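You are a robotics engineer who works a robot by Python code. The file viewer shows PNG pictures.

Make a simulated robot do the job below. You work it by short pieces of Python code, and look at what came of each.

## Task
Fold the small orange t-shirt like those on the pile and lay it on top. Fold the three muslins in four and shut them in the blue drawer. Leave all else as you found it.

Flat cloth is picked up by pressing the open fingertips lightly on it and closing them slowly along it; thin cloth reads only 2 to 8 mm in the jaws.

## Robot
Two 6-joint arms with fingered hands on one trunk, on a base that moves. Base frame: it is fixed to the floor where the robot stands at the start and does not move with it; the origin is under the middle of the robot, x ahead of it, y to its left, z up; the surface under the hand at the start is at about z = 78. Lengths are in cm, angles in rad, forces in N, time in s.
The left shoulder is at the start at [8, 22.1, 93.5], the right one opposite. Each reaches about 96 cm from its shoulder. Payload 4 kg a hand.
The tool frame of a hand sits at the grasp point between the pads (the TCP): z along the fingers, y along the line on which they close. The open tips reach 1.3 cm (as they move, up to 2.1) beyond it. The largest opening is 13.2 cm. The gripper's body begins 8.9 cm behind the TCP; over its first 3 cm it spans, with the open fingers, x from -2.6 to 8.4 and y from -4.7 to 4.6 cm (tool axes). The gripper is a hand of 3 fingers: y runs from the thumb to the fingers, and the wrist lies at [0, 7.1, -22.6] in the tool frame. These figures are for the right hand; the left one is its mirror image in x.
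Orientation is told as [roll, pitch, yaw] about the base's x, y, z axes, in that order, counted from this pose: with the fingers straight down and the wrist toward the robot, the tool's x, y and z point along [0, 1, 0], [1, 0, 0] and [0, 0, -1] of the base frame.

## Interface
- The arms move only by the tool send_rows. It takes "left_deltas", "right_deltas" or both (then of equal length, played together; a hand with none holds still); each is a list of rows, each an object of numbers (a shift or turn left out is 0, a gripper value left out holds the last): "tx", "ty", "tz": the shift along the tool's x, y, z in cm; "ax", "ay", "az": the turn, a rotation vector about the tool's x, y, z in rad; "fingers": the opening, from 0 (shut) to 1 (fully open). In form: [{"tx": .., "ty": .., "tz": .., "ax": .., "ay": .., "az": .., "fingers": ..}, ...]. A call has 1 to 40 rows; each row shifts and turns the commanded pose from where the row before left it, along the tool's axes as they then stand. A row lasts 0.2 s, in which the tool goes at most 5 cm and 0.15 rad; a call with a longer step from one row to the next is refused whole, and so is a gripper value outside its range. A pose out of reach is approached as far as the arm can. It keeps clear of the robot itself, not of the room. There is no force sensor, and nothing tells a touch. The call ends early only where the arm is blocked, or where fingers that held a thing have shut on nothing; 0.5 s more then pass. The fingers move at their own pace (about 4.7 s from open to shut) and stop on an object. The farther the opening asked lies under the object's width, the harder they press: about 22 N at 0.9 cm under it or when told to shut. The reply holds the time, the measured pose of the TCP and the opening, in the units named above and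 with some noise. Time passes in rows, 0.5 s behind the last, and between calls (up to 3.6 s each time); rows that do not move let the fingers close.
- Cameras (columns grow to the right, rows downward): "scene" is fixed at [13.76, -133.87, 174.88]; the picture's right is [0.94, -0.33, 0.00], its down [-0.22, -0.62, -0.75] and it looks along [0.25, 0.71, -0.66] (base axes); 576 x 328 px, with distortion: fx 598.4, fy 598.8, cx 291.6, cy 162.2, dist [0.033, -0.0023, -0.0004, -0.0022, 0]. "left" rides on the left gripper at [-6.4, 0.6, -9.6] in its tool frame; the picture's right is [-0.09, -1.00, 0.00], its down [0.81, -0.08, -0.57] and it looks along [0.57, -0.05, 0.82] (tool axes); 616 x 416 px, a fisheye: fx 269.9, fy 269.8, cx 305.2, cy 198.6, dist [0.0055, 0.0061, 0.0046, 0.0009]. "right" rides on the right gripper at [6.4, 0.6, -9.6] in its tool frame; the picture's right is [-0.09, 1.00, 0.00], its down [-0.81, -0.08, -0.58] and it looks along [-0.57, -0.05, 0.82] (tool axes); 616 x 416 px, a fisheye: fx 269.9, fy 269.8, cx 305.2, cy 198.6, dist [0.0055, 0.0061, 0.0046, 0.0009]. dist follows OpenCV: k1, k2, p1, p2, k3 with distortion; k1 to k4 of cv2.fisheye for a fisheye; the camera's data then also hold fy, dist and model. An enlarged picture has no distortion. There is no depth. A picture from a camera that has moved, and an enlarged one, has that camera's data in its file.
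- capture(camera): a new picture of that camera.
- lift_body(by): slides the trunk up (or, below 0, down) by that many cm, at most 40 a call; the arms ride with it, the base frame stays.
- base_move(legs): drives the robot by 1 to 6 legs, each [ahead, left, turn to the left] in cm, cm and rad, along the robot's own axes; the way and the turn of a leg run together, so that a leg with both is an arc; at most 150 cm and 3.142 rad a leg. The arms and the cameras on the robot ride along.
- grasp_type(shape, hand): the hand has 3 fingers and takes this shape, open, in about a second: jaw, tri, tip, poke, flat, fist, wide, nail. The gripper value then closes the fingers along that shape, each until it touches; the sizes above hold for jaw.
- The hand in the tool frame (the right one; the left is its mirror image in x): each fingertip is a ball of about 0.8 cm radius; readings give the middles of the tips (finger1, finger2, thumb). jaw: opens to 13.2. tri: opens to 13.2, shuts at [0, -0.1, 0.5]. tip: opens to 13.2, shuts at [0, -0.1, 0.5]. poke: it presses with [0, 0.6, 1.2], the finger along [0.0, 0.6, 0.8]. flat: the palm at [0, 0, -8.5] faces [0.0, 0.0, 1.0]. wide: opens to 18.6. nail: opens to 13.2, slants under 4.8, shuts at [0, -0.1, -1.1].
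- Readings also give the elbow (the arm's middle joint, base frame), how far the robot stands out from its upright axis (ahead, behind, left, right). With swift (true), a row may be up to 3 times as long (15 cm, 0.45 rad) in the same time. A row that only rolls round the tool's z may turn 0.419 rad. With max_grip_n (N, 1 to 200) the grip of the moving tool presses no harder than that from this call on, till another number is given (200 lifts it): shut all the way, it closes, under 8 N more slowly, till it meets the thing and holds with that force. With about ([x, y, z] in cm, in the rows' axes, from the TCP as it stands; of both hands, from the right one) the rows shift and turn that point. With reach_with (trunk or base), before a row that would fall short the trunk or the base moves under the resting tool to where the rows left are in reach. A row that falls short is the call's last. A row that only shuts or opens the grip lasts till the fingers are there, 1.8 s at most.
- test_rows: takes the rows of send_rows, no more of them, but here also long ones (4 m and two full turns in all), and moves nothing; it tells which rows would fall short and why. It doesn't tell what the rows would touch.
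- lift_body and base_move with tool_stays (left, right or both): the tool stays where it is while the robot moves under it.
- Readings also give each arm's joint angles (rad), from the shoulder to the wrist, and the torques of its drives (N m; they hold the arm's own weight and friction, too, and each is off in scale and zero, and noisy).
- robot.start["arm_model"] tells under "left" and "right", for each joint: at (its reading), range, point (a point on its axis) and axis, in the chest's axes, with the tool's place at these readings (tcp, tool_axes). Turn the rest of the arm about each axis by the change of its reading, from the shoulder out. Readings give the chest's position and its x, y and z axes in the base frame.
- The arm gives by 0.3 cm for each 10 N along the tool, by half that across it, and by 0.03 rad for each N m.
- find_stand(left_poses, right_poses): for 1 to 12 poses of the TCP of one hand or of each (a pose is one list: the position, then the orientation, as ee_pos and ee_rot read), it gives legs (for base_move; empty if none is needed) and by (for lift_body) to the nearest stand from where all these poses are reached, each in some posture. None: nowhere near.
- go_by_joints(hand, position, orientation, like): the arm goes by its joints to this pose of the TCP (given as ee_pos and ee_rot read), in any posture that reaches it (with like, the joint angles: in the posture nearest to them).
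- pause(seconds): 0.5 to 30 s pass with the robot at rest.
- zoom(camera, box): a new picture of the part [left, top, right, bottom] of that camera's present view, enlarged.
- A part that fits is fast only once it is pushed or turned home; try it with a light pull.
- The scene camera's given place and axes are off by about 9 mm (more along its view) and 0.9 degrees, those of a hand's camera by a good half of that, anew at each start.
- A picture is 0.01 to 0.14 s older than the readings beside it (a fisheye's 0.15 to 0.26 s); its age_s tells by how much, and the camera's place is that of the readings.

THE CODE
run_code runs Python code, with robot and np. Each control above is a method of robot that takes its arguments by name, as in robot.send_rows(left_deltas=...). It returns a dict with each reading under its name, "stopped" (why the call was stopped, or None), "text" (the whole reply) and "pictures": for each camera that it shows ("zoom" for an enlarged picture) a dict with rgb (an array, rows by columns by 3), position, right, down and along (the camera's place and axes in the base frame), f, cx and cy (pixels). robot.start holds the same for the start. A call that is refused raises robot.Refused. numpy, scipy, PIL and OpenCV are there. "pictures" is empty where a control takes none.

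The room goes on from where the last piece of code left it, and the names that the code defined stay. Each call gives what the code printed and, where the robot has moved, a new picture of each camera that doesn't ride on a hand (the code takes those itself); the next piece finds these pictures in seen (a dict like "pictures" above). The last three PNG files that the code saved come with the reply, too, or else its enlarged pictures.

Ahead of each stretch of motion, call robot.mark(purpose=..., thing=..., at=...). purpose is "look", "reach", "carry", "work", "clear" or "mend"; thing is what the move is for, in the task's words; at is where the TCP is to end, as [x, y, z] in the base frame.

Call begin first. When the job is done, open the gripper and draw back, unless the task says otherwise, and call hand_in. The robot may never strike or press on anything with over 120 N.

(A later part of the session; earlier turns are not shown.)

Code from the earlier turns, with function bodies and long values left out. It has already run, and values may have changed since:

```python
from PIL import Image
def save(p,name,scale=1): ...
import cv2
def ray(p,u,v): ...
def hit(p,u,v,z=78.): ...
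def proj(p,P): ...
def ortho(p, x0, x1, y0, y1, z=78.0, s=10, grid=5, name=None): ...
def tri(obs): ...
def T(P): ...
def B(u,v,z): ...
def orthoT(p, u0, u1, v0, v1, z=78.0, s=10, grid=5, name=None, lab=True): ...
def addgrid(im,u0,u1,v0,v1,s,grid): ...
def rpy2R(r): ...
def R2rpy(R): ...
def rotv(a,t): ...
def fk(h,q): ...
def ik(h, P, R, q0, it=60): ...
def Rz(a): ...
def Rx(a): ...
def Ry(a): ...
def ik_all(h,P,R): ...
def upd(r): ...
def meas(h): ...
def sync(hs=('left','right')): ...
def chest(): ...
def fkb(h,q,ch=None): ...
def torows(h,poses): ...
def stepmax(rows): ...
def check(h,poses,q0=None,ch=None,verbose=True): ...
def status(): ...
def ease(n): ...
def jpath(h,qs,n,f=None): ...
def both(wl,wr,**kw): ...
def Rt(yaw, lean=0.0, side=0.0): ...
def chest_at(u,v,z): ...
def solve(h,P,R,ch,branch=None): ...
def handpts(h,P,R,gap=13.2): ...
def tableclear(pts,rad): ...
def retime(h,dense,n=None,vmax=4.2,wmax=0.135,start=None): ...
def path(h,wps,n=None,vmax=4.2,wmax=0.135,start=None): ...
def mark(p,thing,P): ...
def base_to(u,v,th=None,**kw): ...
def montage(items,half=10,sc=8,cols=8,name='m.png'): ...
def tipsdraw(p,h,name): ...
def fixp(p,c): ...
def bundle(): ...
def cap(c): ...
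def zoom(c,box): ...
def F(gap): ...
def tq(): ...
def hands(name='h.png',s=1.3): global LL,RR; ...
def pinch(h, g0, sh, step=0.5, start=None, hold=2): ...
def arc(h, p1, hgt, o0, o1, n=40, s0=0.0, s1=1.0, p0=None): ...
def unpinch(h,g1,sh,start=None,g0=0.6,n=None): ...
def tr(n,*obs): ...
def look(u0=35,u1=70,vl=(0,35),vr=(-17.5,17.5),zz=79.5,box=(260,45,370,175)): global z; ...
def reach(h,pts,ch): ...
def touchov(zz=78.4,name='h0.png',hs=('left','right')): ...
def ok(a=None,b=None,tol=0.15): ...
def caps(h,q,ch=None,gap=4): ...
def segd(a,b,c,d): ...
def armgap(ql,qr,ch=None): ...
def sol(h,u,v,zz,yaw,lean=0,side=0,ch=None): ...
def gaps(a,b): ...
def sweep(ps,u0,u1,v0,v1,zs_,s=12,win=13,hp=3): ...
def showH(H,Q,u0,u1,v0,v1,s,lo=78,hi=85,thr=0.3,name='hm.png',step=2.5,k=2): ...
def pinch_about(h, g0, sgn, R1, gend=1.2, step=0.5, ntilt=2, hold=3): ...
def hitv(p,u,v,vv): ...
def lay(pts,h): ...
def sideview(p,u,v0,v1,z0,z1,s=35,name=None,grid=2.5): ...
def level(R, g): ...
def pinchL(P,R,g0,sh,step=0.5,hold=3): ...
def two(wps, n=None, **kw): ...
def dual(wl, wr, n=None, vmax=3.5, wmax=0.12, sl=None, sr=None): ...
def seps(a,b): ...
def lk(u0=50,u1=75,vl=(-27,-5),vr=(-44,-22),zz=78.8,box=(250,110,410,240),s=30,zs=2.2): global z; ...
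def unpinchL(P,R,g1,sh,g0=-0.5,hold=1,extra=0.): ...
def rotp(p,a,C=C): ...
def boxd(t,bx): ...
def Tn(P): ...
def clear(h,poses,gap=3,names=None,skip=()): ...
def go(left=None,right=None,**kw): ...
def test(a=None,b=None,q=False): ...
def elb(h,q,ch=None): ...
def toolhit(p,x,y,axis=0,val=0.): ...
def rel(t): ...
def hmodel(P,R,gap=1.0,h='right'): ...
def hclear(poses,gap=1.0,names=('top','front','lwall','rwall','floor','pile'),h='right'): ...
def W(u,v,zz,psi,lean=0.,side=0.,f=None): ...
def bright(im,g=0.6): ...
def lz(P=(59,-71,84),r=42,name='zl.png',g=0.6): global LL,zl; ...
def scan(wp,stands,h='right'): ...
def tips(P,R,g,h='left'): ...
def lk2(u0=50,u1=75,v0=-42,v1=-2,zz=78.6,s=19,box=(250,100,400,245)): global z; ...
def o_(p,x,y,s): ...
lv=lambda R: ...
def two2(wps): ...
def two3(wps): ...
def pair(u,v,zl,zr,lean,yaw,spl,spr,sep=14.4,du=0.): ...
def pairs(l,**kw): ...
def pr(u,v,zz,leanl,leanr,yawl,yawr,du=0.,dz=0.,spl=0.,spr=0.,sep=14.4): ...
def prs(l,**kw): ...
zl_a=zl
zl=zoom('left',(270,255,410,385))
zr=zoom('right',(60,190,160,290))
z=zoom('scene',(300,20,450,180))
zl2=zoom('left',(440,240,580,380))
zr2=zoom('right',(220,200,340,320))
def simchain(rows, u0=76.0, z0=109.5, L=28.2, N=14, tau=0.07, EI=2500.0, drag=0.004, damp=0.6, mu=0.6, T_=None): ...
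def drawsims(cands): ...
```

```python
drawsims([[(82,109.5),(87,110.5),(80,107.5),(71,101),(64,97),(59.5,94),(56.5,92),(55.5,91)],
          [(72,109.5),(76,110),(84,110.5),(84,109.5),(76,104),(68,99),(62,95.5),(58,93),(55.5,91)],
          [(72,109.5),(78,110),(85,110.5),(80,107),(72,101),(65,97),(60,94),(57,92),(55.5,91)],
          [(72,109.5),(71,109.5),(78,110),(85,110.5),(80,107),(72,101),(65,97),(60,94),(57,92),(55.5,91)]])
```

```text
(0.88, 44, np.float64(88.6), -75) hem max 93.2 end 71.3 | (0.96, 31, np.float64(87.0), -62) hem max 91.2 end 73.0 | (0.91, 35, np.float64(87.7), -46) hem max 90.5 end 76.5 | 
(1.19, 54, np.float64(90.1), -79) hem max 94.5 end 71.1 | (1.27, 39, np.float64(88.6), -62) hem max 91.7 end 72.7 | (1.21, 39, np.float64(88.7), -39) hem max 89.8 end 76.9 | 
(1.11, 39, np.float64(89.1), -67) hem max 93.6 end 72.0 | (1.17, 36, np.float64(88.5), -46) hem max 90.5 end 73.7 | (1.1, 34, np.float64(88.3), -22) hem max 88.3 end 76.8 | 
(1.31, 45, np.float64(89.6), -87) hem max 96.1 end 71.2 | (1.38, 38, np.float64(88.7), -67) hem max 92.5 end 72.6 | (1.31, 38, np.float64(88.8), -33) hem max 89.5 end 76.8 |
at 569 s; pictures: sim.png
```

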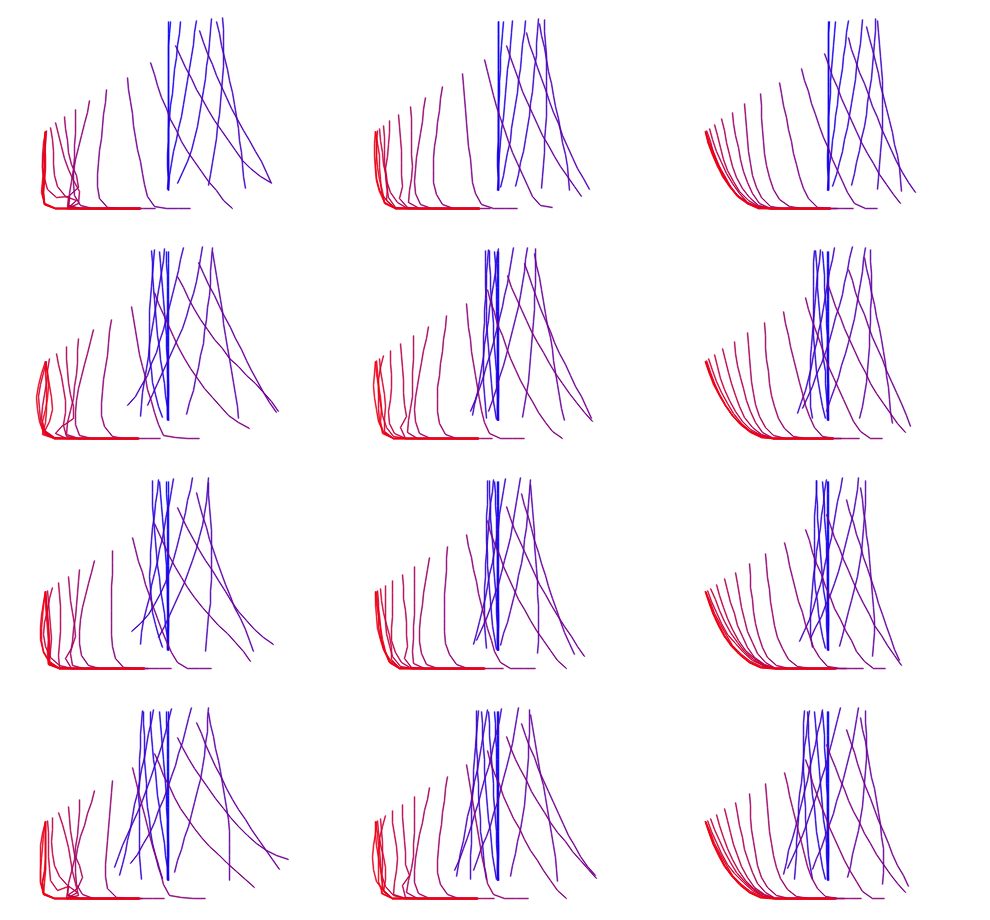

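```python
kw=dict(spl=0.12,spr=0.08)
a,b=prs([pr(82,-8.5,109.3,1.35,1.05,1.15,1.15,5.5,**kw),pr(85.5,-8,108,1.35,1.05,1.15,1.15,5.5,0.5,**kw)],vmax=2.4)
S_=dict(sl=a[-1][:2],sr=b[-1][:2])
a2,b2=prs([pr(84.5,-7.6,106.4,1.35,1.05,1.15,1.15,5.5,1,**kw),pr(81.3,-6.3,105.0,1.35,1.05,1.15,1.15,5.5,1.2,**kw),pr(78,-5,103.9,1.35,1.05,1.15,1.15,5.5,1.2,**kw)],vmax=1.8,**S_)
a+=a2; b+=b2
good=ok(a,b); print(len(a),good,gaps(a,b),test(a,b))
if good and test(a,b) and gaps(a,b)[0]>0.7:
    mark('mend','green muslin',a[-1][0]); go(a,b); status(); hands('h0.png')
    z=zoom('scene',(310,30,450,180)); save(bright(z['rgb'],0.8),'z0.png',2.0)
    zl=zoom('left',(250,230,410,390)); zr=zoom('right',(40,170,160,290)); save(bright(np.hstack([zl['rgb'],zr['rgb']]),0.8),'h1.png',1.3)
```

```text
left maxerr 0.01 margins [1.73 1.15 0.49 2.12 0.9  2.21] dq 0.07 elbow zmin 103.0 qend [-0.02 -0.    0.    1.94  0.74 -1.05  0.6 ]
right maxerr 0.01 margins [1.26 1.28 0.43 2.76 0.65 1.3 ] dq 0.07 elbow zmin 103.9 qend [-0.61  0.13  0.    1.93 -0.1  -1.16  1.71]
14 True (2.1, 7, 7) True
left T [ 80.78   1.71 104.42] err [ 0.03  0.08 -0.08] rot err 0.004 gap 0.68 q [-0.02 -0.    0.    1.95  0.74 -1.06  0.6 ]
right T [ 75.27 -11.57 103.29] err [ 0.02  0.06 -0.01] rot err 0.003 gap 0.37 q [-0.61  0.13  0.    1.94 -0.11 -1.16  1.71]
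t 575.9 chest [ 14.72 -12.69 140.53] stopped None
at 577 s; pictures: scene, h0.png, z0.png, h1.png
```

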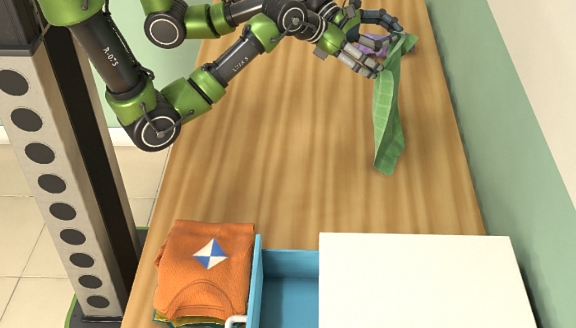

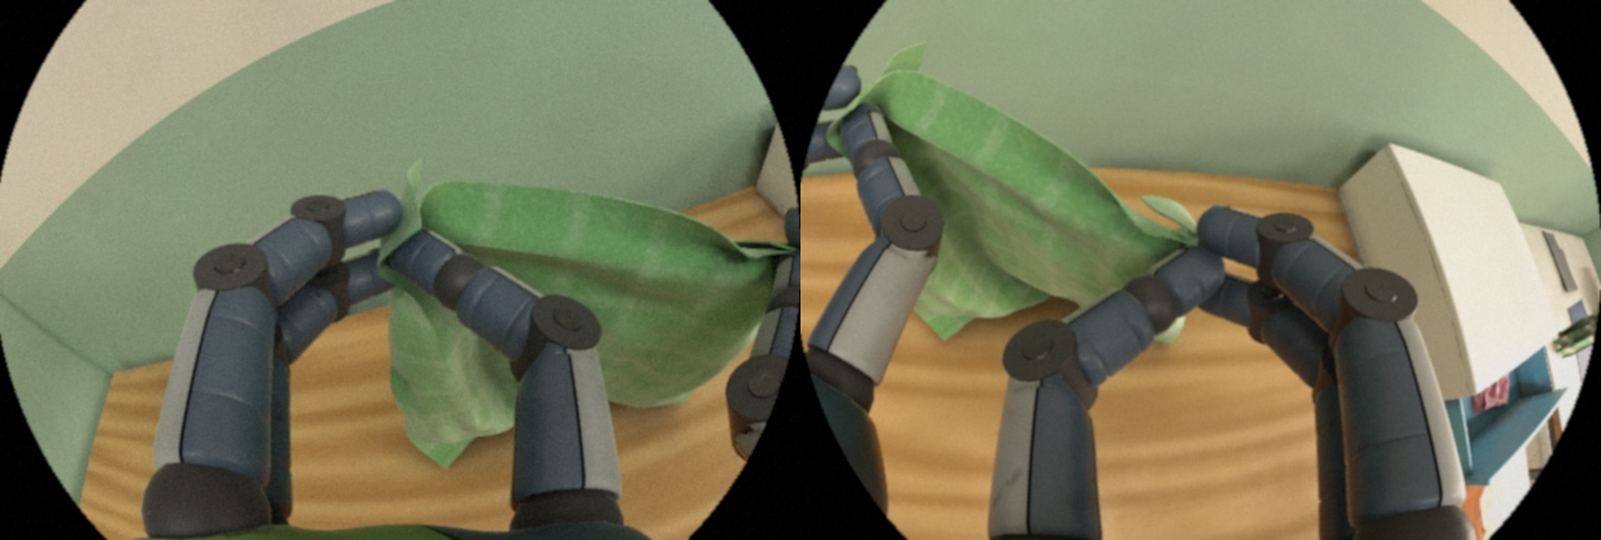

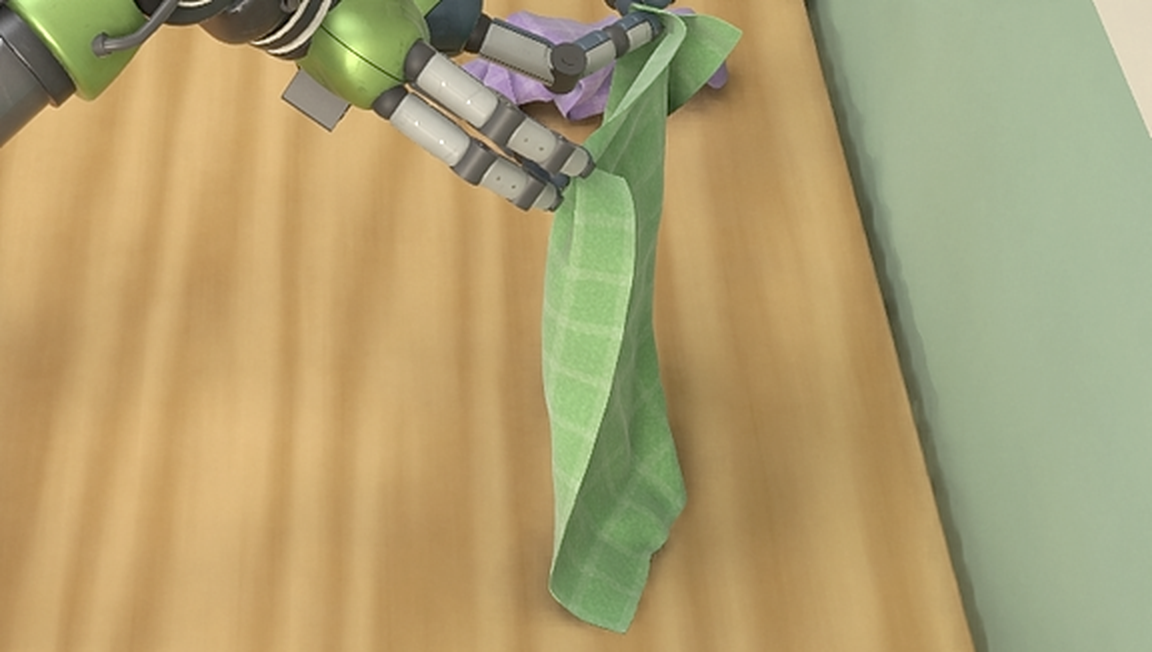

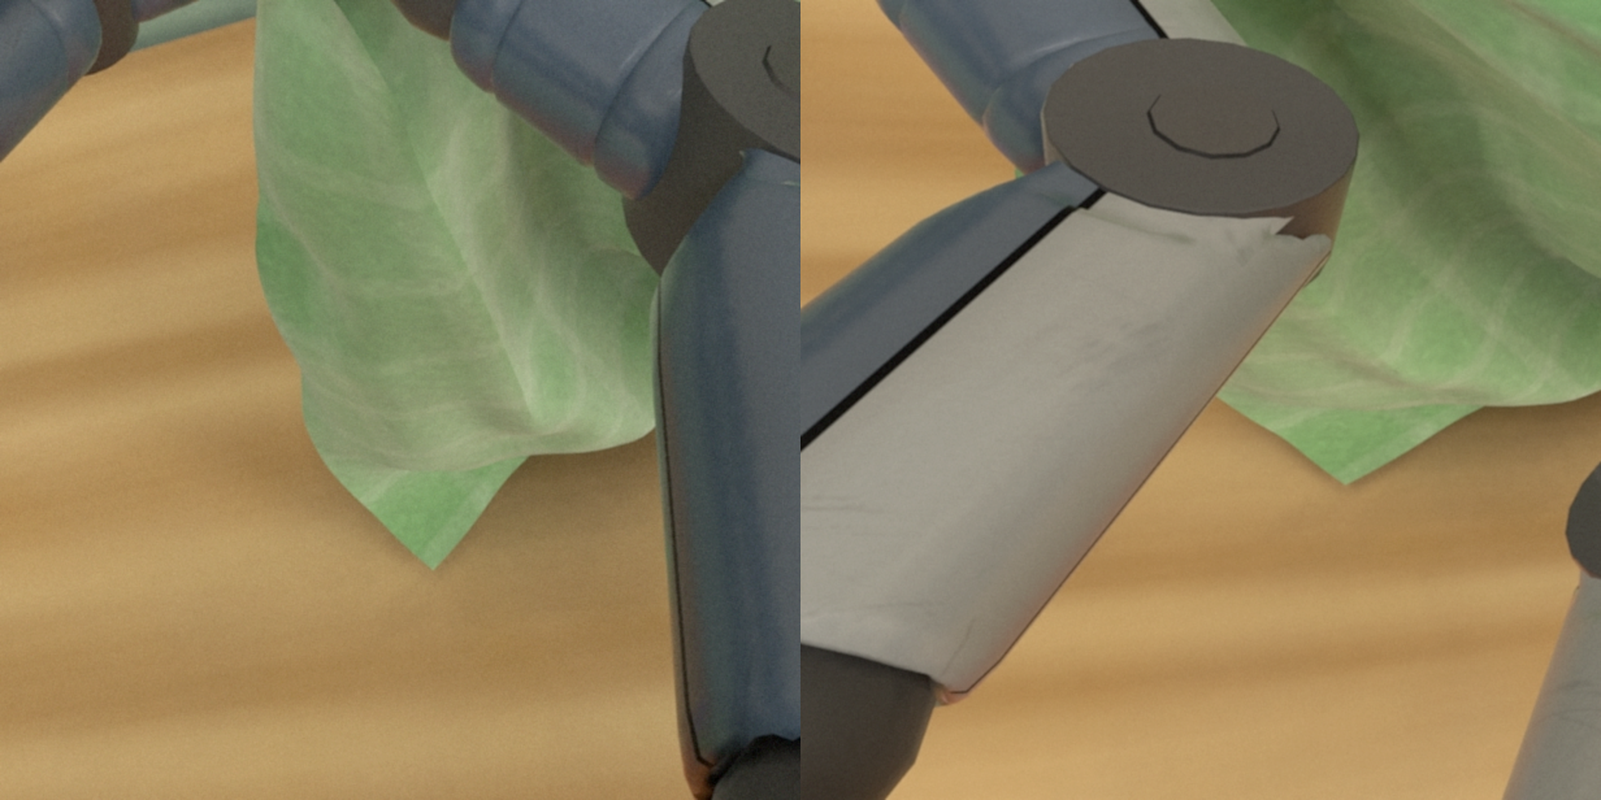

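```python
tr('C',o_(zl,433,570,1.3),o_(zr,1346-801,485,1.3))
tr('hem edge',o_(zl,527,457,1.3),o_(zr,1482-801,408,1.3))
tr('gridpt',o_(zl,362,500,1.3),o_(zr,1280-801,432,1.3))
print(T(hit(zl,*o_(zl,433,570,1.3)[1:],78.3)))
```

```text
C [78.27  6.87 77.43] [0.07 0.07]
hem edge [80.74  3.47 76.8 ] [0.07 0.07]
gridpt [80.03  8.38 78.64] [0.15 0.15]
[78.19  6.69 78.3 ]
at 577 s; pictures: none, as the robot has not moved
```

```python
def acc(dzs,tau):
    dt=0.002; ts=np.arange(len(dzs)+1)*0.2; zz=np.r_[0,np.cumsum(dzs)]; f=np.zeros(3); o=[]
    for k in range(int((ts[-1]+0.8)/dt)):
        aim=np.interp(k*dt,ts,zz)
        for i in range(3): f[i]+=((aim if i==0 else f[i-1])-f[i])*dt/tau
        o.append(f[2])
    o=np.array(o); a=np.diff(o,2)/dt**2; return round(a.max()/981,2),round(a.min()/981,2),round(o.min(),1)
for d in ([-4,-14.5,14.5,4],[-10,-14.8,14.8,8,2],[-14.8,14.8]):
    print(d,[acc(d,t) for t in (0.03,0.05,0.07,0.09)])
for uu in (76,80):
  a,b=prs([pr(uu,-7,112,1.35,1.2,1.15,1.15,3,**kw),pr(uu,-7,131,1.35,1.2,1.15,1.15,3,**kw)],vmax=4.0); print(ok(a,b),gaps(a,b),test(a,b))
```

```text
[-4, -14.5, 14.5, 4] [(np.float64(1.37), np.float64(-0.5), np.float64(-15.7)), (np.float64(0.77), np.float64(-0.31), np.float64(-13.9)), (np.float64(0.51), np.float64(-0.24), np.float64(-12.4)), (np.float64(0.37), np.float64(-0.19), np.float64(-11.0))]
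[-10, -14.8, 14.8, 8, 2] [(np.float64(1.4), np.float64(-0.48), np.float64(-22.0)), (np.float64(0.81), np.float64(-0.28), np.float64(-20.1)), (np.float64(0.55), np.float64(-0.2), np.float64(-18.3)), (np.float64(0.41), np.float64(-0.17), np.float64(-16.7))]
[-14.8, 14.8] [(np.float64(1.39), np.float64(-0.7), np.float64(-12.0)), (np.float64(0.77), np.float64(-0.42), np.float64(-10.2)), (np.float64(0.5), np.float64(-0.3), np.float64(-8.7)), (np.float64(0.36), np.float64(-0.23), np.float64(-7.5))]
left maxerr 0.02 margins [1.73 1.12 0.18 2.14 0.32 1.8 ] dq 0.13 elbow zmin 102.9 qend [-0.13  0.4   0.    2.39  0.45 -1.69  1.2 ]
right maxerr 0.01 margins [1.27 1.25 0.27 2.77 0.2  1.32] dq 0.11 elbow zmin 103.6 qend [-0.56  0.53  0.    2.3  -0.04 -1.8   1.48]
True (2.1, 7, 7) True
left maxerr 0.01 margins [1.75 1.15 0.3  2.14 0.38 1.84] dq 0.11 elbow zmin 103.0 qend [-0.12  0.46  0.    2.26  0.46 -1.63  1.16]
right maxerr 0.01 margins [1.27 1.29 0.38 2.77 0.27 1.32] dq 0.10 elbow zmin 103.9 qend [-0.5   0.58  0.    2.18  0.01 -1.73  1.47]
True (2.1, 7, 7) True
at 581 s; pictures: scene
```

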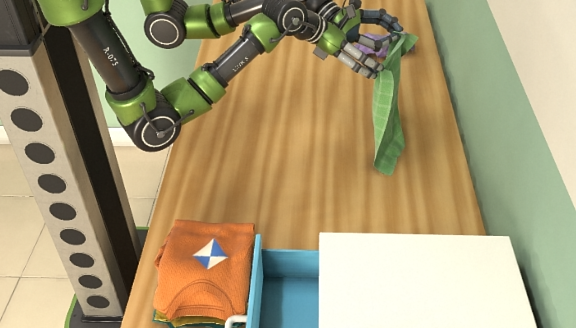

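```python
hi=lambda zz:pr(81,-7,zz,1.35,1.2,1.15,1.15,4,sep=14.1,**kw)
a,b=prs([pr(79.5,-6,111,1.35,1.12,1.15,1.15,4.6,0.5,sep=14.2,**kw),hi(125)],vmax=3.8)
sh=[hi(121.5),hi(107.0),hi(121.5),hi(124.5),hi(124.5)]
print(ok(a,b),gaps(a,b),test(a,b))
mark('mend','green muslin',a[-1][0]); go(a,b); 
zl_a=zoom('left',(270,255,410,395))
sa=[s[0] for s in sh]; sb=[s[1] for s in sh]; print(gaps(sa,sb),test(sa,sb))
r=go(sa,sb,swift=True); print(r['text'][:300]); robot.pause(seconds=1.5); status(); hands('h0.png')
zl=zoom('left',(270,255,410,395)); save(bright(np.hstack([zl_a['rgb'],zl['rgb']]),0.8),'h1.png',1.3)
```

```text
left maxerr 0.01 margins [1.77 1.16 0.38 2.14 0.54 1.96] dq 0.09 elbow zmin 103.1 qend [-0.1   0.34  0.    2.18  0.52 -1.47  1.05]
right maxerr 0.01 margins [1.27 1.29 0.42 2.77 0.44 1.31] dq 0.07 elbow zmin 104.0 qend [-0.52  0.45  0.    2.14 -0.04 -1.56  1.5 ]
True (1.9, 7, 7) True
(1.9, 7, 7) True
time_s: 588.1
left_ee_pos: [77.35, -30.0, 124.43]
left_ee_rot: [-1.353, -0.419, 1.14]
left_finger_gap: 0.66
left_shape: jaw
left_fingertips: [[-1.24, 0.86, 0.38], [1.16, 0.64, 0.3], [-0.02, -0.39, 0.03]]
left_joint angles: [-0.096, 0.33, 0.0, 2.192, 0.52, -1.461, 1.042]
left_joint torques: [-0.43, 1
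left T [ 82.96  -0.16 124.43] err [-0.04  0.07 -0.07] rot err 0.003 gap 0.66 q [-0.1   0.33  0.    2.19  0.52 -1.46  1.04]
right T [ 79.01 -13.69 124.5 ] err [0.01 0.07 0.  ] rot err 0.004 gap 0.36 q [-0.53  0.44  0.    2.15 -0.05 -1.56  1.5 ]
t 588.1 chest [ 14.75 -12.71 140.53] stopped None
at 590 s; pictures: scene, h0.png, h1.png
```

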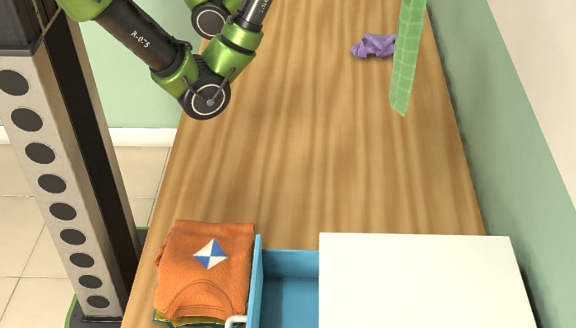

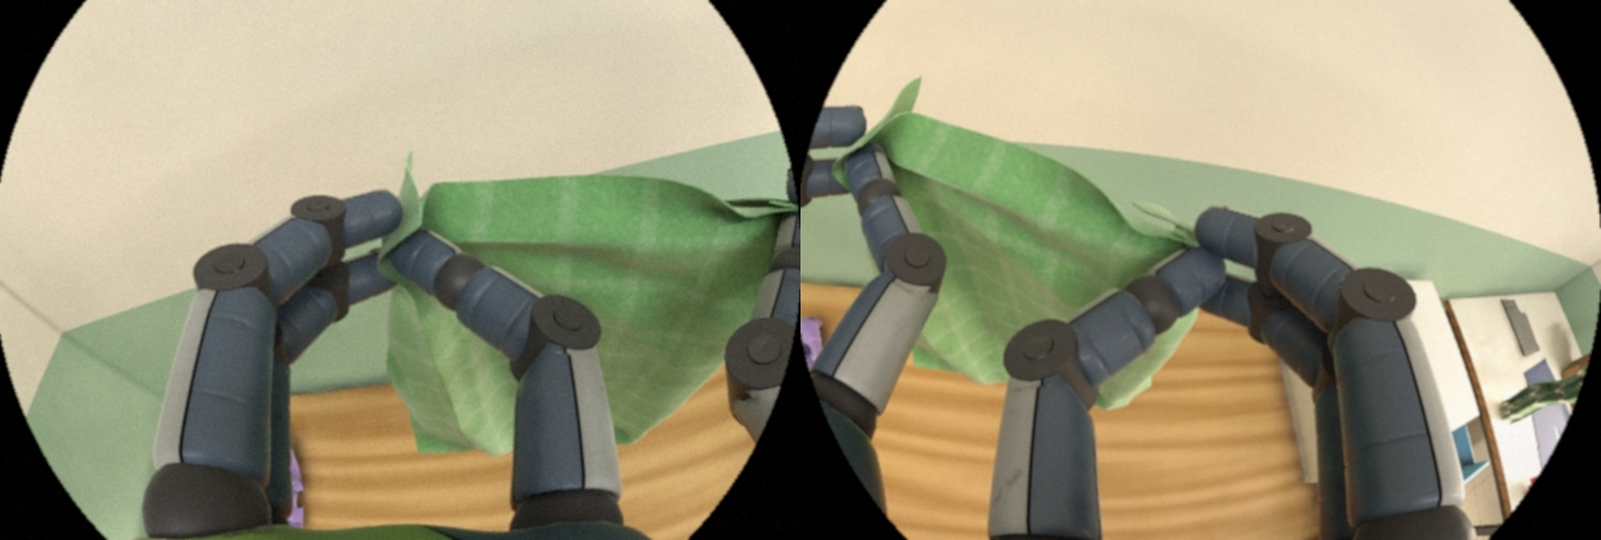

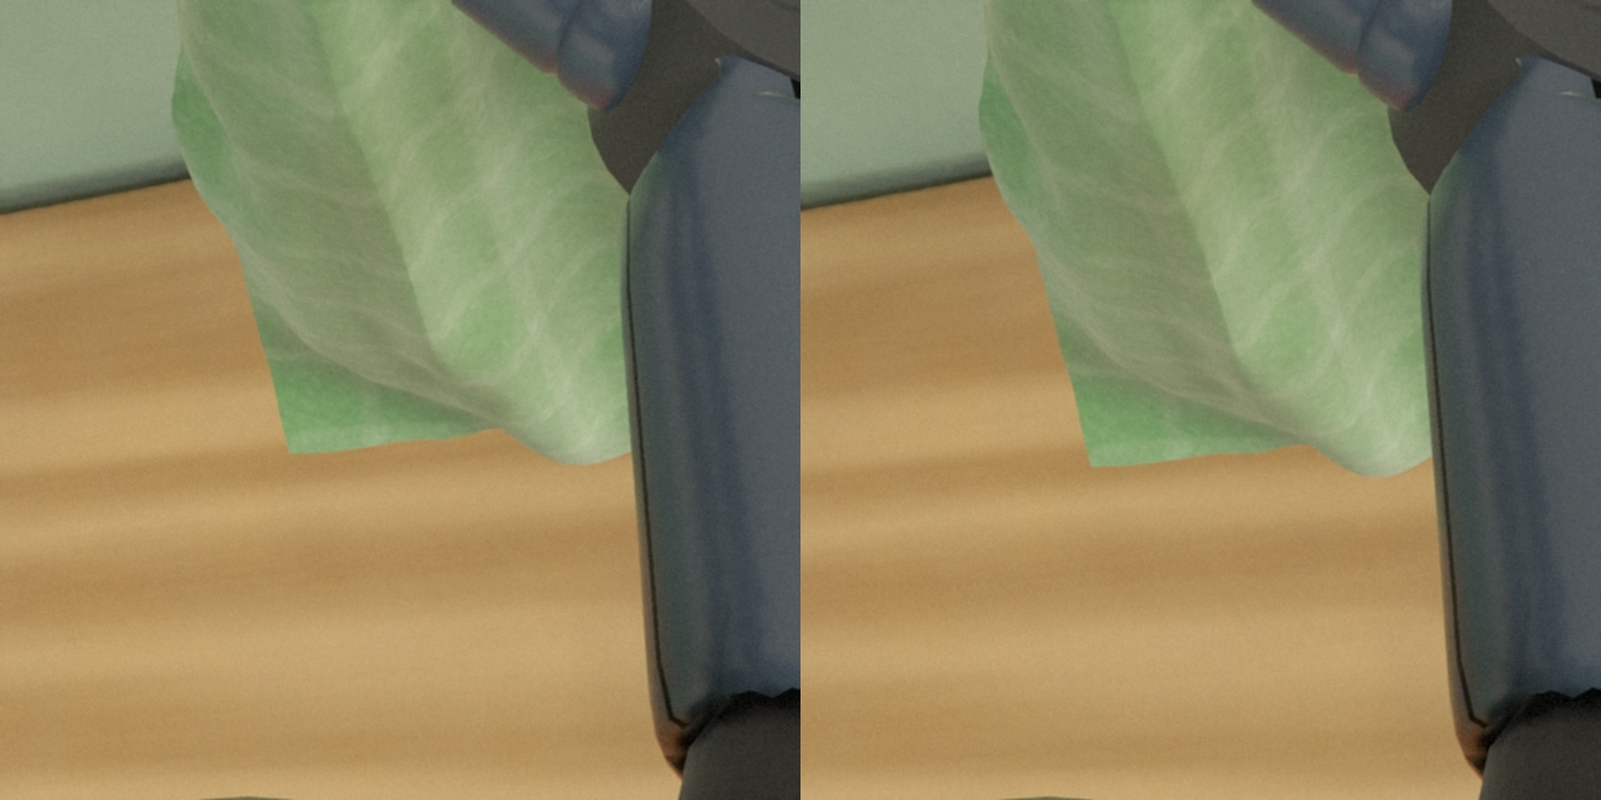

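```python
zr=zoom('right',(60,220,180,340)); zl=zoom('left',(280,265,420,405)); save(bright(np.hstack([zl['rgb'],zr['rgb']]),0.8),'h1.png',1.3)
z=zoom('scene',(350,40,450,130)); save(bright(z['rgb'],0.8),'z0.png',1.6)
```

```text
at 595 s; pictures: h1.png, z0.png
```

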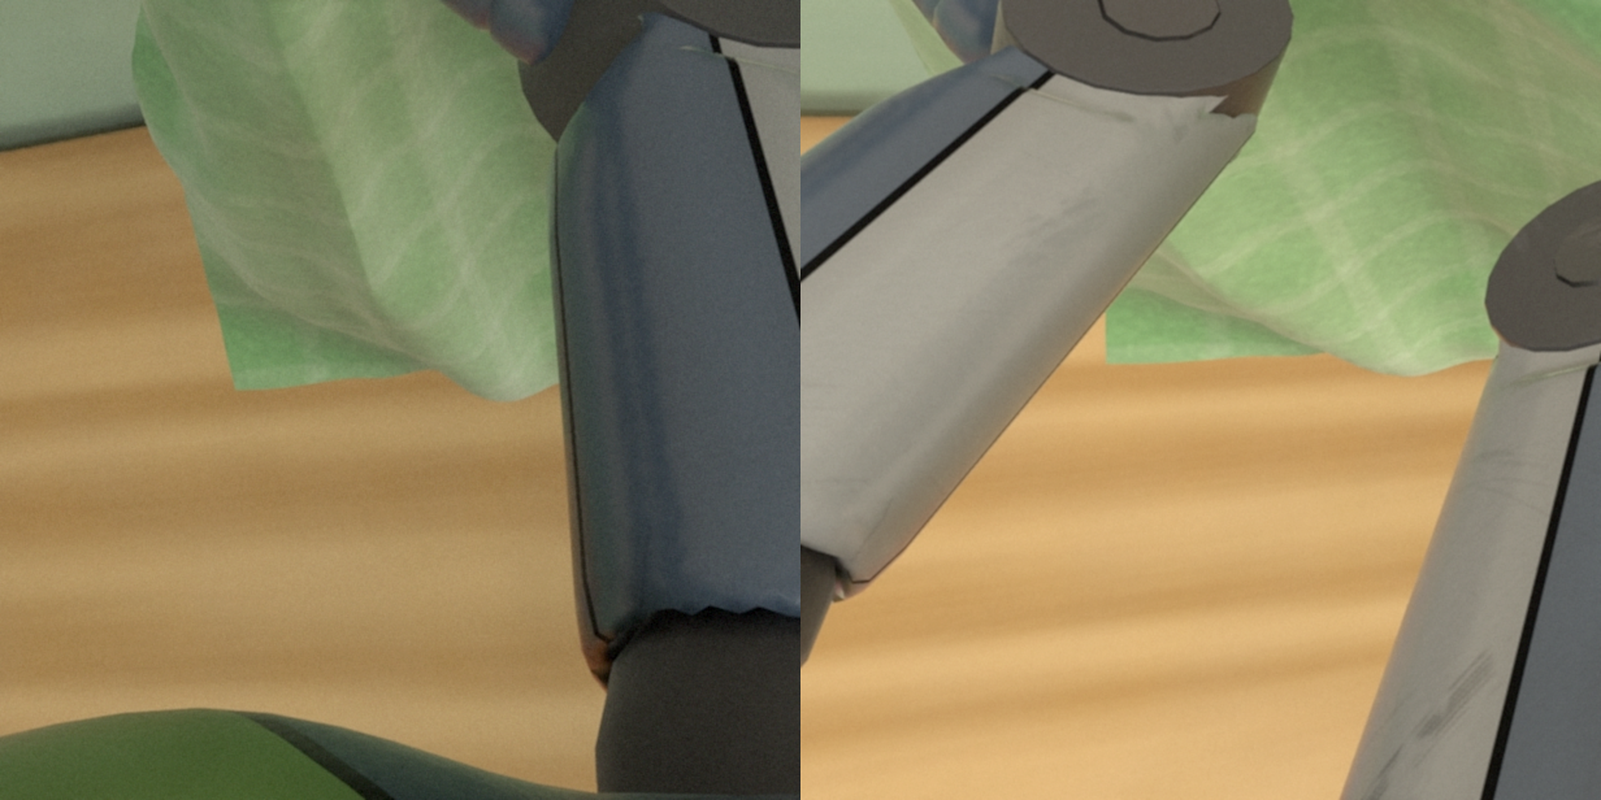

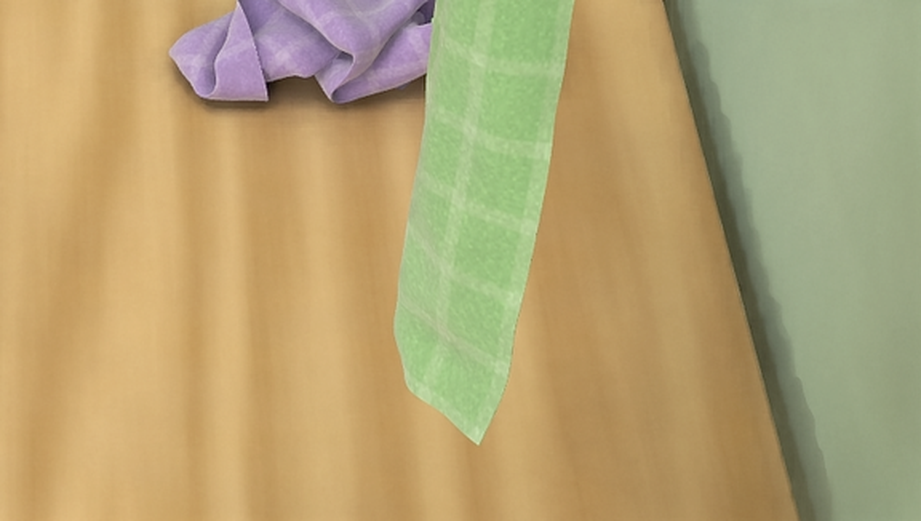

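```python
tr('C',o_(zl,236,390,1.3),o_(zr,1107-801,364,1.3))
tr('hem',o_(zl,432,372,1.3),o_(zr,1326-801,354,1.3))
tr('hem2',o_(zl,510,401,1.3),o_(zr,1412-801,376,1.3))
tr('side grid',o_(zl,216,305,1.3),o_(zr,1105-801,290,1.3))
```

```text
C [81.82  7.23 97.9 ] [0.06 0.06]
hem [81.32  1.27 99.19] [0.07 0.07]
hem2 [81.01 -0.42 96.02] [0.02 0.02]
side grid [83.66  7.14 99.6 ] [0.11 0.11]
at 595 s; pictures: none, as the robot has not moved
```

```python
def simbatch(Rw,tau,drag,damp,u0=81.,z0=124.5,L=28.4,N=12,EI=2500.,mu=0.5,extra=0.5):
    M,K,_=Rw.shape; dt=1/400; l=L/N; R_=np.concatenate([np.tile([[[u0,z0]]],(M,1,1)),Rw],1)
    x=np.tile(np.c_[np.full(N+1,u0),z0-l*np.arange(N+1)][None],(M,1,1)); v=np.zeros_like(x); f=[R_[:,0].copy() for _ in range(3)]
    al0=np.full(M,np.nan); v0=np.zeros(M); uc=np.zeros(M); umax=np.zeros(M); vmax=np.zeros(M)
    for k in range(int((K*0.2+extra)/dt)):
        s=min(k*dt/0.2,K-1e-6); i=int(s); aim=R_[:,i]+(s-i)*(R_[:,i+1]-R_[:,i])
        for j in range(3): f[j]=f[j]+((aim if j==0 else f[j-1])-f[j])*dt/tau
        d2=x[:,2:]-2*x[:,1:-1]+x[:,:-2]; Fb=np.zeros_like(x); Fb[:,:-2]-=d2; Fb[:,2:]-=d2; Fb[:,1:-1]+=2*d2
        tg=np.gradient(x,axis=1); tg/=np.linalg.norm(tg,axis=2)[...,None]; nn=np.stack([-tg[...,1],tg[...,0]],-1); vn=(v*nn).sum(-1)
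        v=v+(Fb*EI/l**4+[0,-981]-drag*(np.abs(vn)*vn)[...,None]*nn-damp*v)*dt; p=x+v*dt; p[:,0]=f[2]
        for it in range(8):
            for s_ in (0,1):
                i=np.arange(s_,N,2); d=p[:,i+1]-p[:,i]; n=np.linalg.norm(d,axis=2)[...,None]; c=d*(1-l/n); w=np.where(i==0,0,0.5)[None,:,None]
                p[:,i]+=w*c; p[:,i+1]-=(1-w)*c
        pen=np.maximum(78.2-p[...,1],0); p[...,1]+=pen; sl=p[...,0]-x[...,0]; p[...,0]-=np.sign(sl)*np.minimum(np.abs(sl),mu*pen)
        v=(p-x)/dt; x=p; d=x[:,-1]-x[:,-4]; al=np.arctan2(d[:,0],-d[:,1])
        tipz=x[:,-1,1]+1.9*np.cos(al)-2.8*np.sin(al); new=np.isnan(al0)&(np.minimum(tipz,x[:,-1,1])<=78.25)
        al0[new]=np.degrees(al[new]); v0[new]=v[new,-1,0]; uc[new]=x[new,-1,0]; umax=np.maximum(umax,x[:,-1,0])
    return al0,v0,uc,umax,x
rng=np.random.default_rng(0)
tail=np.array([(63,96.5),(60,94.2),(57.5,92.3),(56,91)])
mu_=np.array([(76,121),(71,116),(74,111),(82,110),(85,110),(79,106),(72,101.5),(67,98.7)],float); sg=np.full(mu_.shape,2.0)
var=[(0.05,0.004,0.8),(0.085,0.004,1.0),(0.065,0.04,0.6)]
import time; t0=time.time()
for it in range(7):
    C_=mu_+sg*rng.standard_normal((160,)+mu_.shape); C_[0]=mu_; C_[...,0]=np.clip(C_[...,0],66,88); C_[:,:4,0]=np.maximum(C_[:,:4,0],71)
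    Rw=np.concatenate([C_,np.tile(tail[None],(len(C_),1,1))],1); full=np.concatenate([np.tile([[[81,124.5]]],(len(C_),2,1)),Rw],1)
    st=np.linalg.norm(np.diff(full,axis=1),axis=2); jerk=np.linalg.norm(np.diff(full,2,axis=1),axis=2)
    sc=np.full(len(C_),1e9); res=[]
    for va in var:
        al,v0,uc,um,x=simbatch(Rw,*va); res.append((al,v0,uc,um,x[:,-1,0]))
        sc=np.minimum(sc,np.nan_to_num(np.minimum(al,58),nan=-99)-0.5*np.maximum(v0+10,0)-3*np.maximum(um-96,0)-2*np.maximum(73-x[:,-1,0],0))
    sc-=5*np.maximum(st-10.5,0).sum(1)+0.03*(jerk**2).sum(1)
    e=np.argsort(-sc)[:20]; mu_=C_[e].mean(0); sg=0.8*C_[e].std(0)+0.35; best=C_[e[0]]
    print(it,round(sc[e[0]],1),[[round(float(q[e[0]])) for q in r] for r in res],round(time.time()-t0))
print(np.round(best,1).tolist()); print(np.round(mu_,1).tolist())
```

```text
0 30.9 [[73, -86, 91, 98, 76], [48, -54, 92, 94, 77], [50, -34, 92, 93, 77]] 4
1 29.0 [[63, -110, 89, 99, 71], [45, -82, 90, 95, 73], [52, -62, 90, 93, 76]] 9
2 31.3 [[61, -90, 91, 97, 73], [43, -57, 91, 94, 76], [46, -31, 91, 92, 77]] 13
3 33.4 [[65, -91, 91, 98, 72], [46, -58, 91, 94, 75], [47, -28, 92, 92, 77]] 17
4 34.0 [[68, -97, 92, 99, 74], [48, -60, 92, 95, 77], [49, -35, 92, 93, 77]] 22
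5 34.9 [[67, -91, 91, 98, 75], [46, -57, 91, 94, 77], [49, -36, 92, 93, 77]] 26
6 35.8 [[69, -83, 91, 97, 76], [47, -47, 91, 93, 77], [47, -23, 91, 92, 77]] 31
[[78.0, 121.4], [72.1, 116.9], [74.5, 113.4], [81.3, 109.6], [86.0, 107.7], [76.5, 103.3], [71.9, 98.5], [66.3, 96.4]]
[[77.4, 121.2], [71.4, 116.8], [75.0, 112.5], [81.6, 109.7], [87.2, 107.7], [77.9, 103.9], [72.1, 98.9], [66.9, 97.4]]
at 595 s; pictures: none, as the robot has not moved
```

```python
rw=[(78,121.4),(72,116.9),(74,113.2),(80.5,110.2),(85,108.5),(76,103.7),(71,99.0),(66.3,96.8),(62.7,95.2),(59.8,93.5),(57.5,92.1),(56.2,91.2)]
for va in var+[(0.1,0.02,1.5),(0.04,0.0,0.5)]:
    print(va,[np.round(q[0],0) if q.ndim==1 else np.round(q[0,-1],1) for q in simbatch(np.array([rw]),*va)])
n=len(rw); P_=[]
for i,(uu,zz) in enumerate(rw):
    s=np.clip((i-5)/(n-6),0,1); du=np.interp(i,[-1,2,6,n-1],[4,2,2,0])
    P_.append(pr(uu,-7.2-0.8*s,zz,1.35-0.3*s,1.2-0.17*s,1.15,1.15,du,sep=14.1+0.25*s,spl=0.12*(1-s),spr=0.08*(1-s)))
sa=[p[0] for p in P_]; sb=[p[1] for p in P_]
print(check('left',sa)[1],check('right',sb)[1],gaps(sa,sb),test(sa,sb),stepmax(torows('left',sa)),stepmax(torows('right',sb)))
```

```text
(0.05, 0.004, 0.8) [np.float64(66.0), np.float64(-84.0), np.float64(90.0), np.float64(96.0), array([75.1, 78.2])]
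(0.085, 0.004, 1.0) [np.float64(45.0), np.float64(-51.0), np.float64(90.0), np.float64(92.0), array([77. , 78.2])]
(0.065, 0.04, 0.6) [np.float64(47.0), np.float64(-29.0), np.float64(90.0), np.float64(91.0), array([77. , 78.2])]
(0.1, 0.02, 1.5) [np.float64(31.0), np.float64(-9.0), np.float64(88.0), np.float64(88.0), array([77.3, 78.2])]
(0.04, 0.0, 0.5) [np.float64(77.0), np.float64(-109.0), np.float64(89.0), np.float64(98.0), array([72.6, 78.2])]
left maxerr 0.02 margins [1.55 0.54 0.18 2.3  0.61 1.96] dq 0.27 elbow zmin 102.8 qend [-0.32 -0.61  0.    2.21  0.5  -0.8   0.94]
right maxerr 0.01 margins [1.11 0.68 0.24 2.75 0.5  1.38] dq 0.25 elbow zmin 102.9 qend [-0.75 -0.47  0.    2.14  0.03 -0.77  1.58]
0.019193352085578215 0.010607513575698337 (1.8, 7, 7) True (np.float64(10.2), np.float64(0.054)) (np.float64(10.2), np.float64(0.04))
at 599 s; pictures: scene
```

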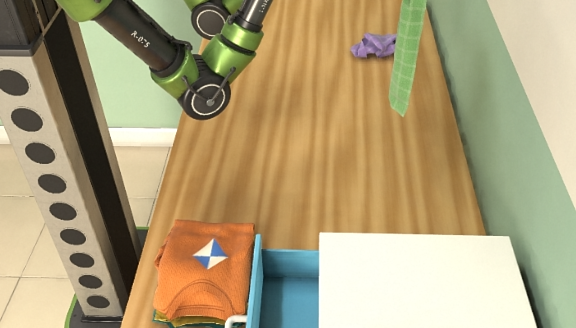

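```python
mark('work','green muslin',sb[-1][0]); r=go(sa,sb,swift=True); status()
lk2(54,84,-27,11,78.5,19,(290,85,420,190))
```

```text
left T [56.24 -0.8  91.13] err [ 0.04  0.02 -0.07] rot err 0.005 gap 0.66 q [-0.31 -0.61  0.    2.2   0.5  -0.8   0.94]
right T [ 56.17 -15.19  91.19] err [-0.03 -0.01 -0.01] rot err 0.006 gap 0.2 q [-0.76 -0.46  0.    2.14  0.02 -0.78  1.58]
t 602.3 chest [ 14.5  -12.76 140.53] stopped None
at 603 s; pictures: scene, h0.png, z0.png, o1.png
```

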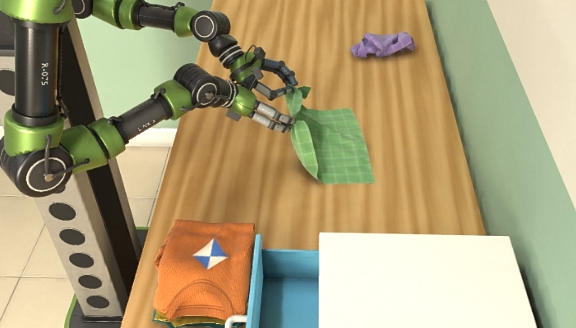

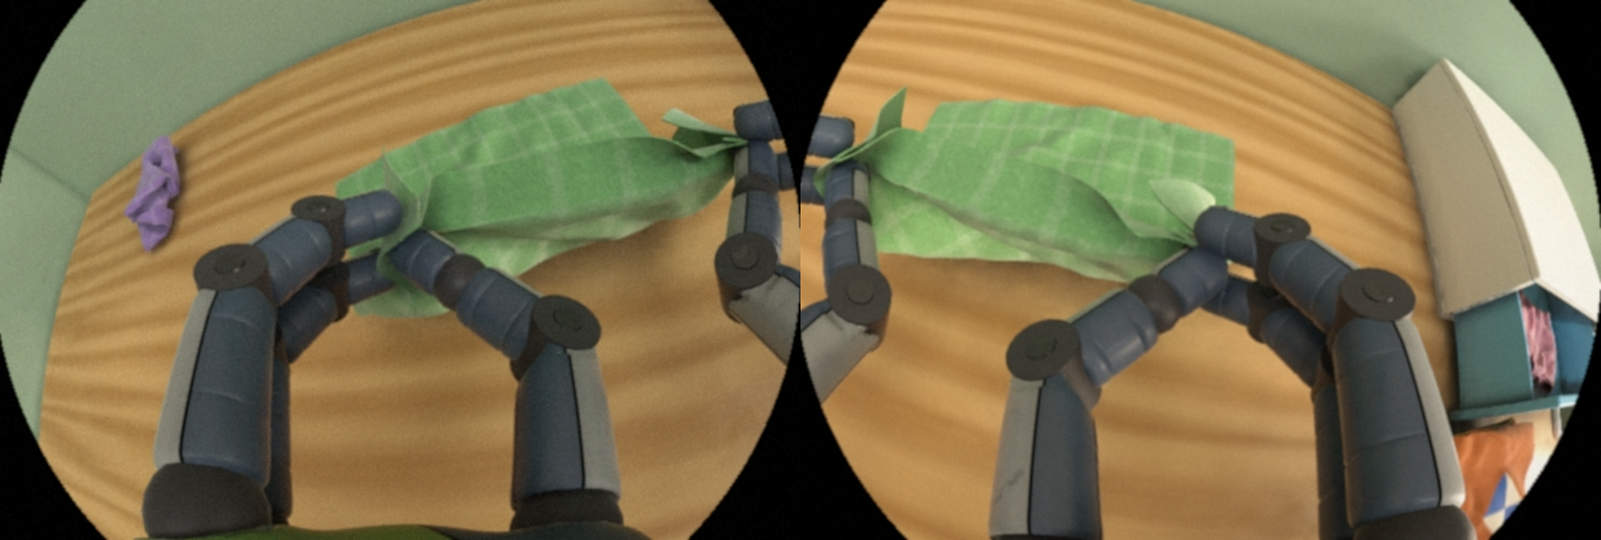

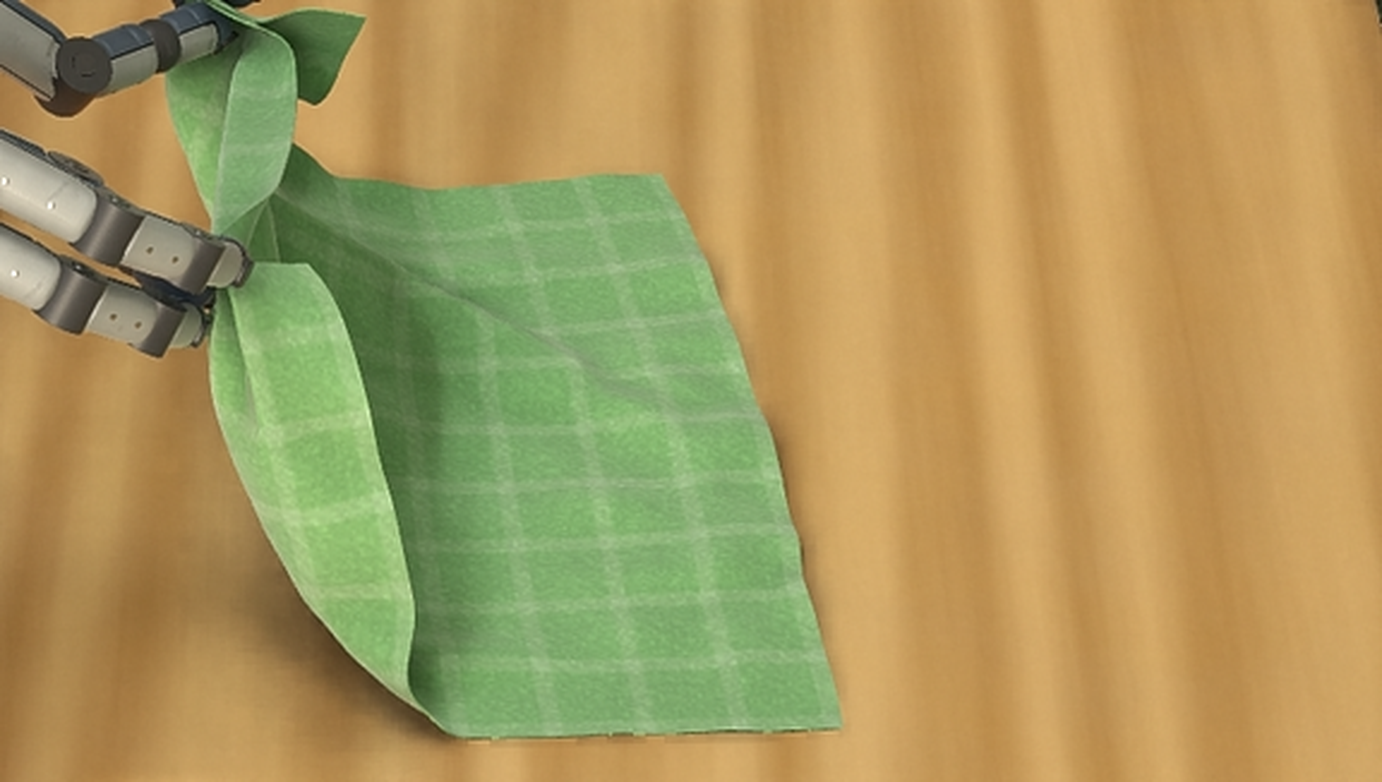

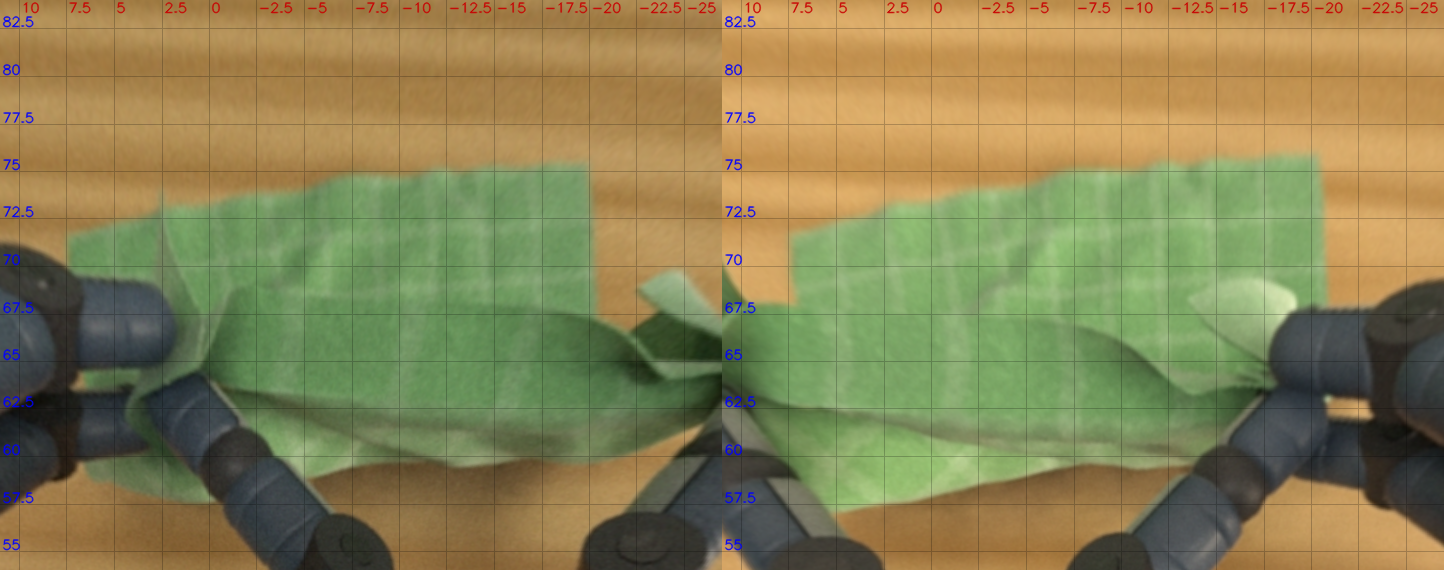

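```python
def hp(l,r):
    # l,r: (u,v,z,yaw,lean,side)
    return (B(*l[:3]),lv(Rt(*l[3:])),0.),(B(*r[:3]),lv(Rt(*r[3:])),0.)
a,b=prs([hp((59.5,-0.8,90.8,1.25,0.88,0),(60.5,-15.1,90.8,-1.2,0.88,0)),
         hp((63.8,-1.0,89.8,1.42,0.6,0),(65.6,-15.2,90,-1.3,0.6,0)),
         hp((68,-1.3,88,1.6,0.3,0),(70.3,-15.4,87.8,-1.42,0.3,0)),
         hp((70.6,-1.6,85.8,1.72,0.08,0),(73.5,-15.6,84.8,-1.5,0.08,0))],vmax=2.6,wmax=0.12)
good=ok(a,b); print(len(a),good,gaps(a,b),test(a,b),seps(a,b))
if good and test(a,b) and gaps(a,b)[0]>0.7:
    mark('work','green muslin',b[-1][0]); go(a,b); status()
    lk2(54,84,-27,11,78.7,19,(290,85,420,190))
```

```text
left maxerr 0.01 margins [1.57 0.56 0.36 2.25 0.48 1.14] dq 0.13 elbow zmin 102.9 qend [-0.11  0.22  0.    1.58  0.61 -1.53  1.87]
right maxerr 0.00 margins [1.15 0.71 0.43 2.25 0.51 1.25] dq 0.14 elbow zmin 102.9 qend [-0.26  0.37  0.    1.33  0.61 -1.5   1.75]
12 True (1.7, 7, 7) True [14.3, 14.3, 14.3, 14.3, 14.3, 14.3, 14.3, 14.3, 14.3, 14.3, 14.3, 14.3]
left T [70.64 -1.53 85.7 ] err [ 0.04  0.07 -0.1 ] rot err 0.003 gap 0.66 q [-0.11  0.21  0.    1.59  0.61 -1.54  1.87]
right T [ 73.52 -15.62  84.71] err [ 0.02 -0.02 -0.09] rot err 0.005 gap 0.0 q [-0.26  0.36  0.    1.35  0.61 -1.51  1.76]
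t 609.5 chest [ 14.84 -12.72 140.53] stopped None
at 610 s; pictures: scene, h0.png, z0.png, o1.png
```

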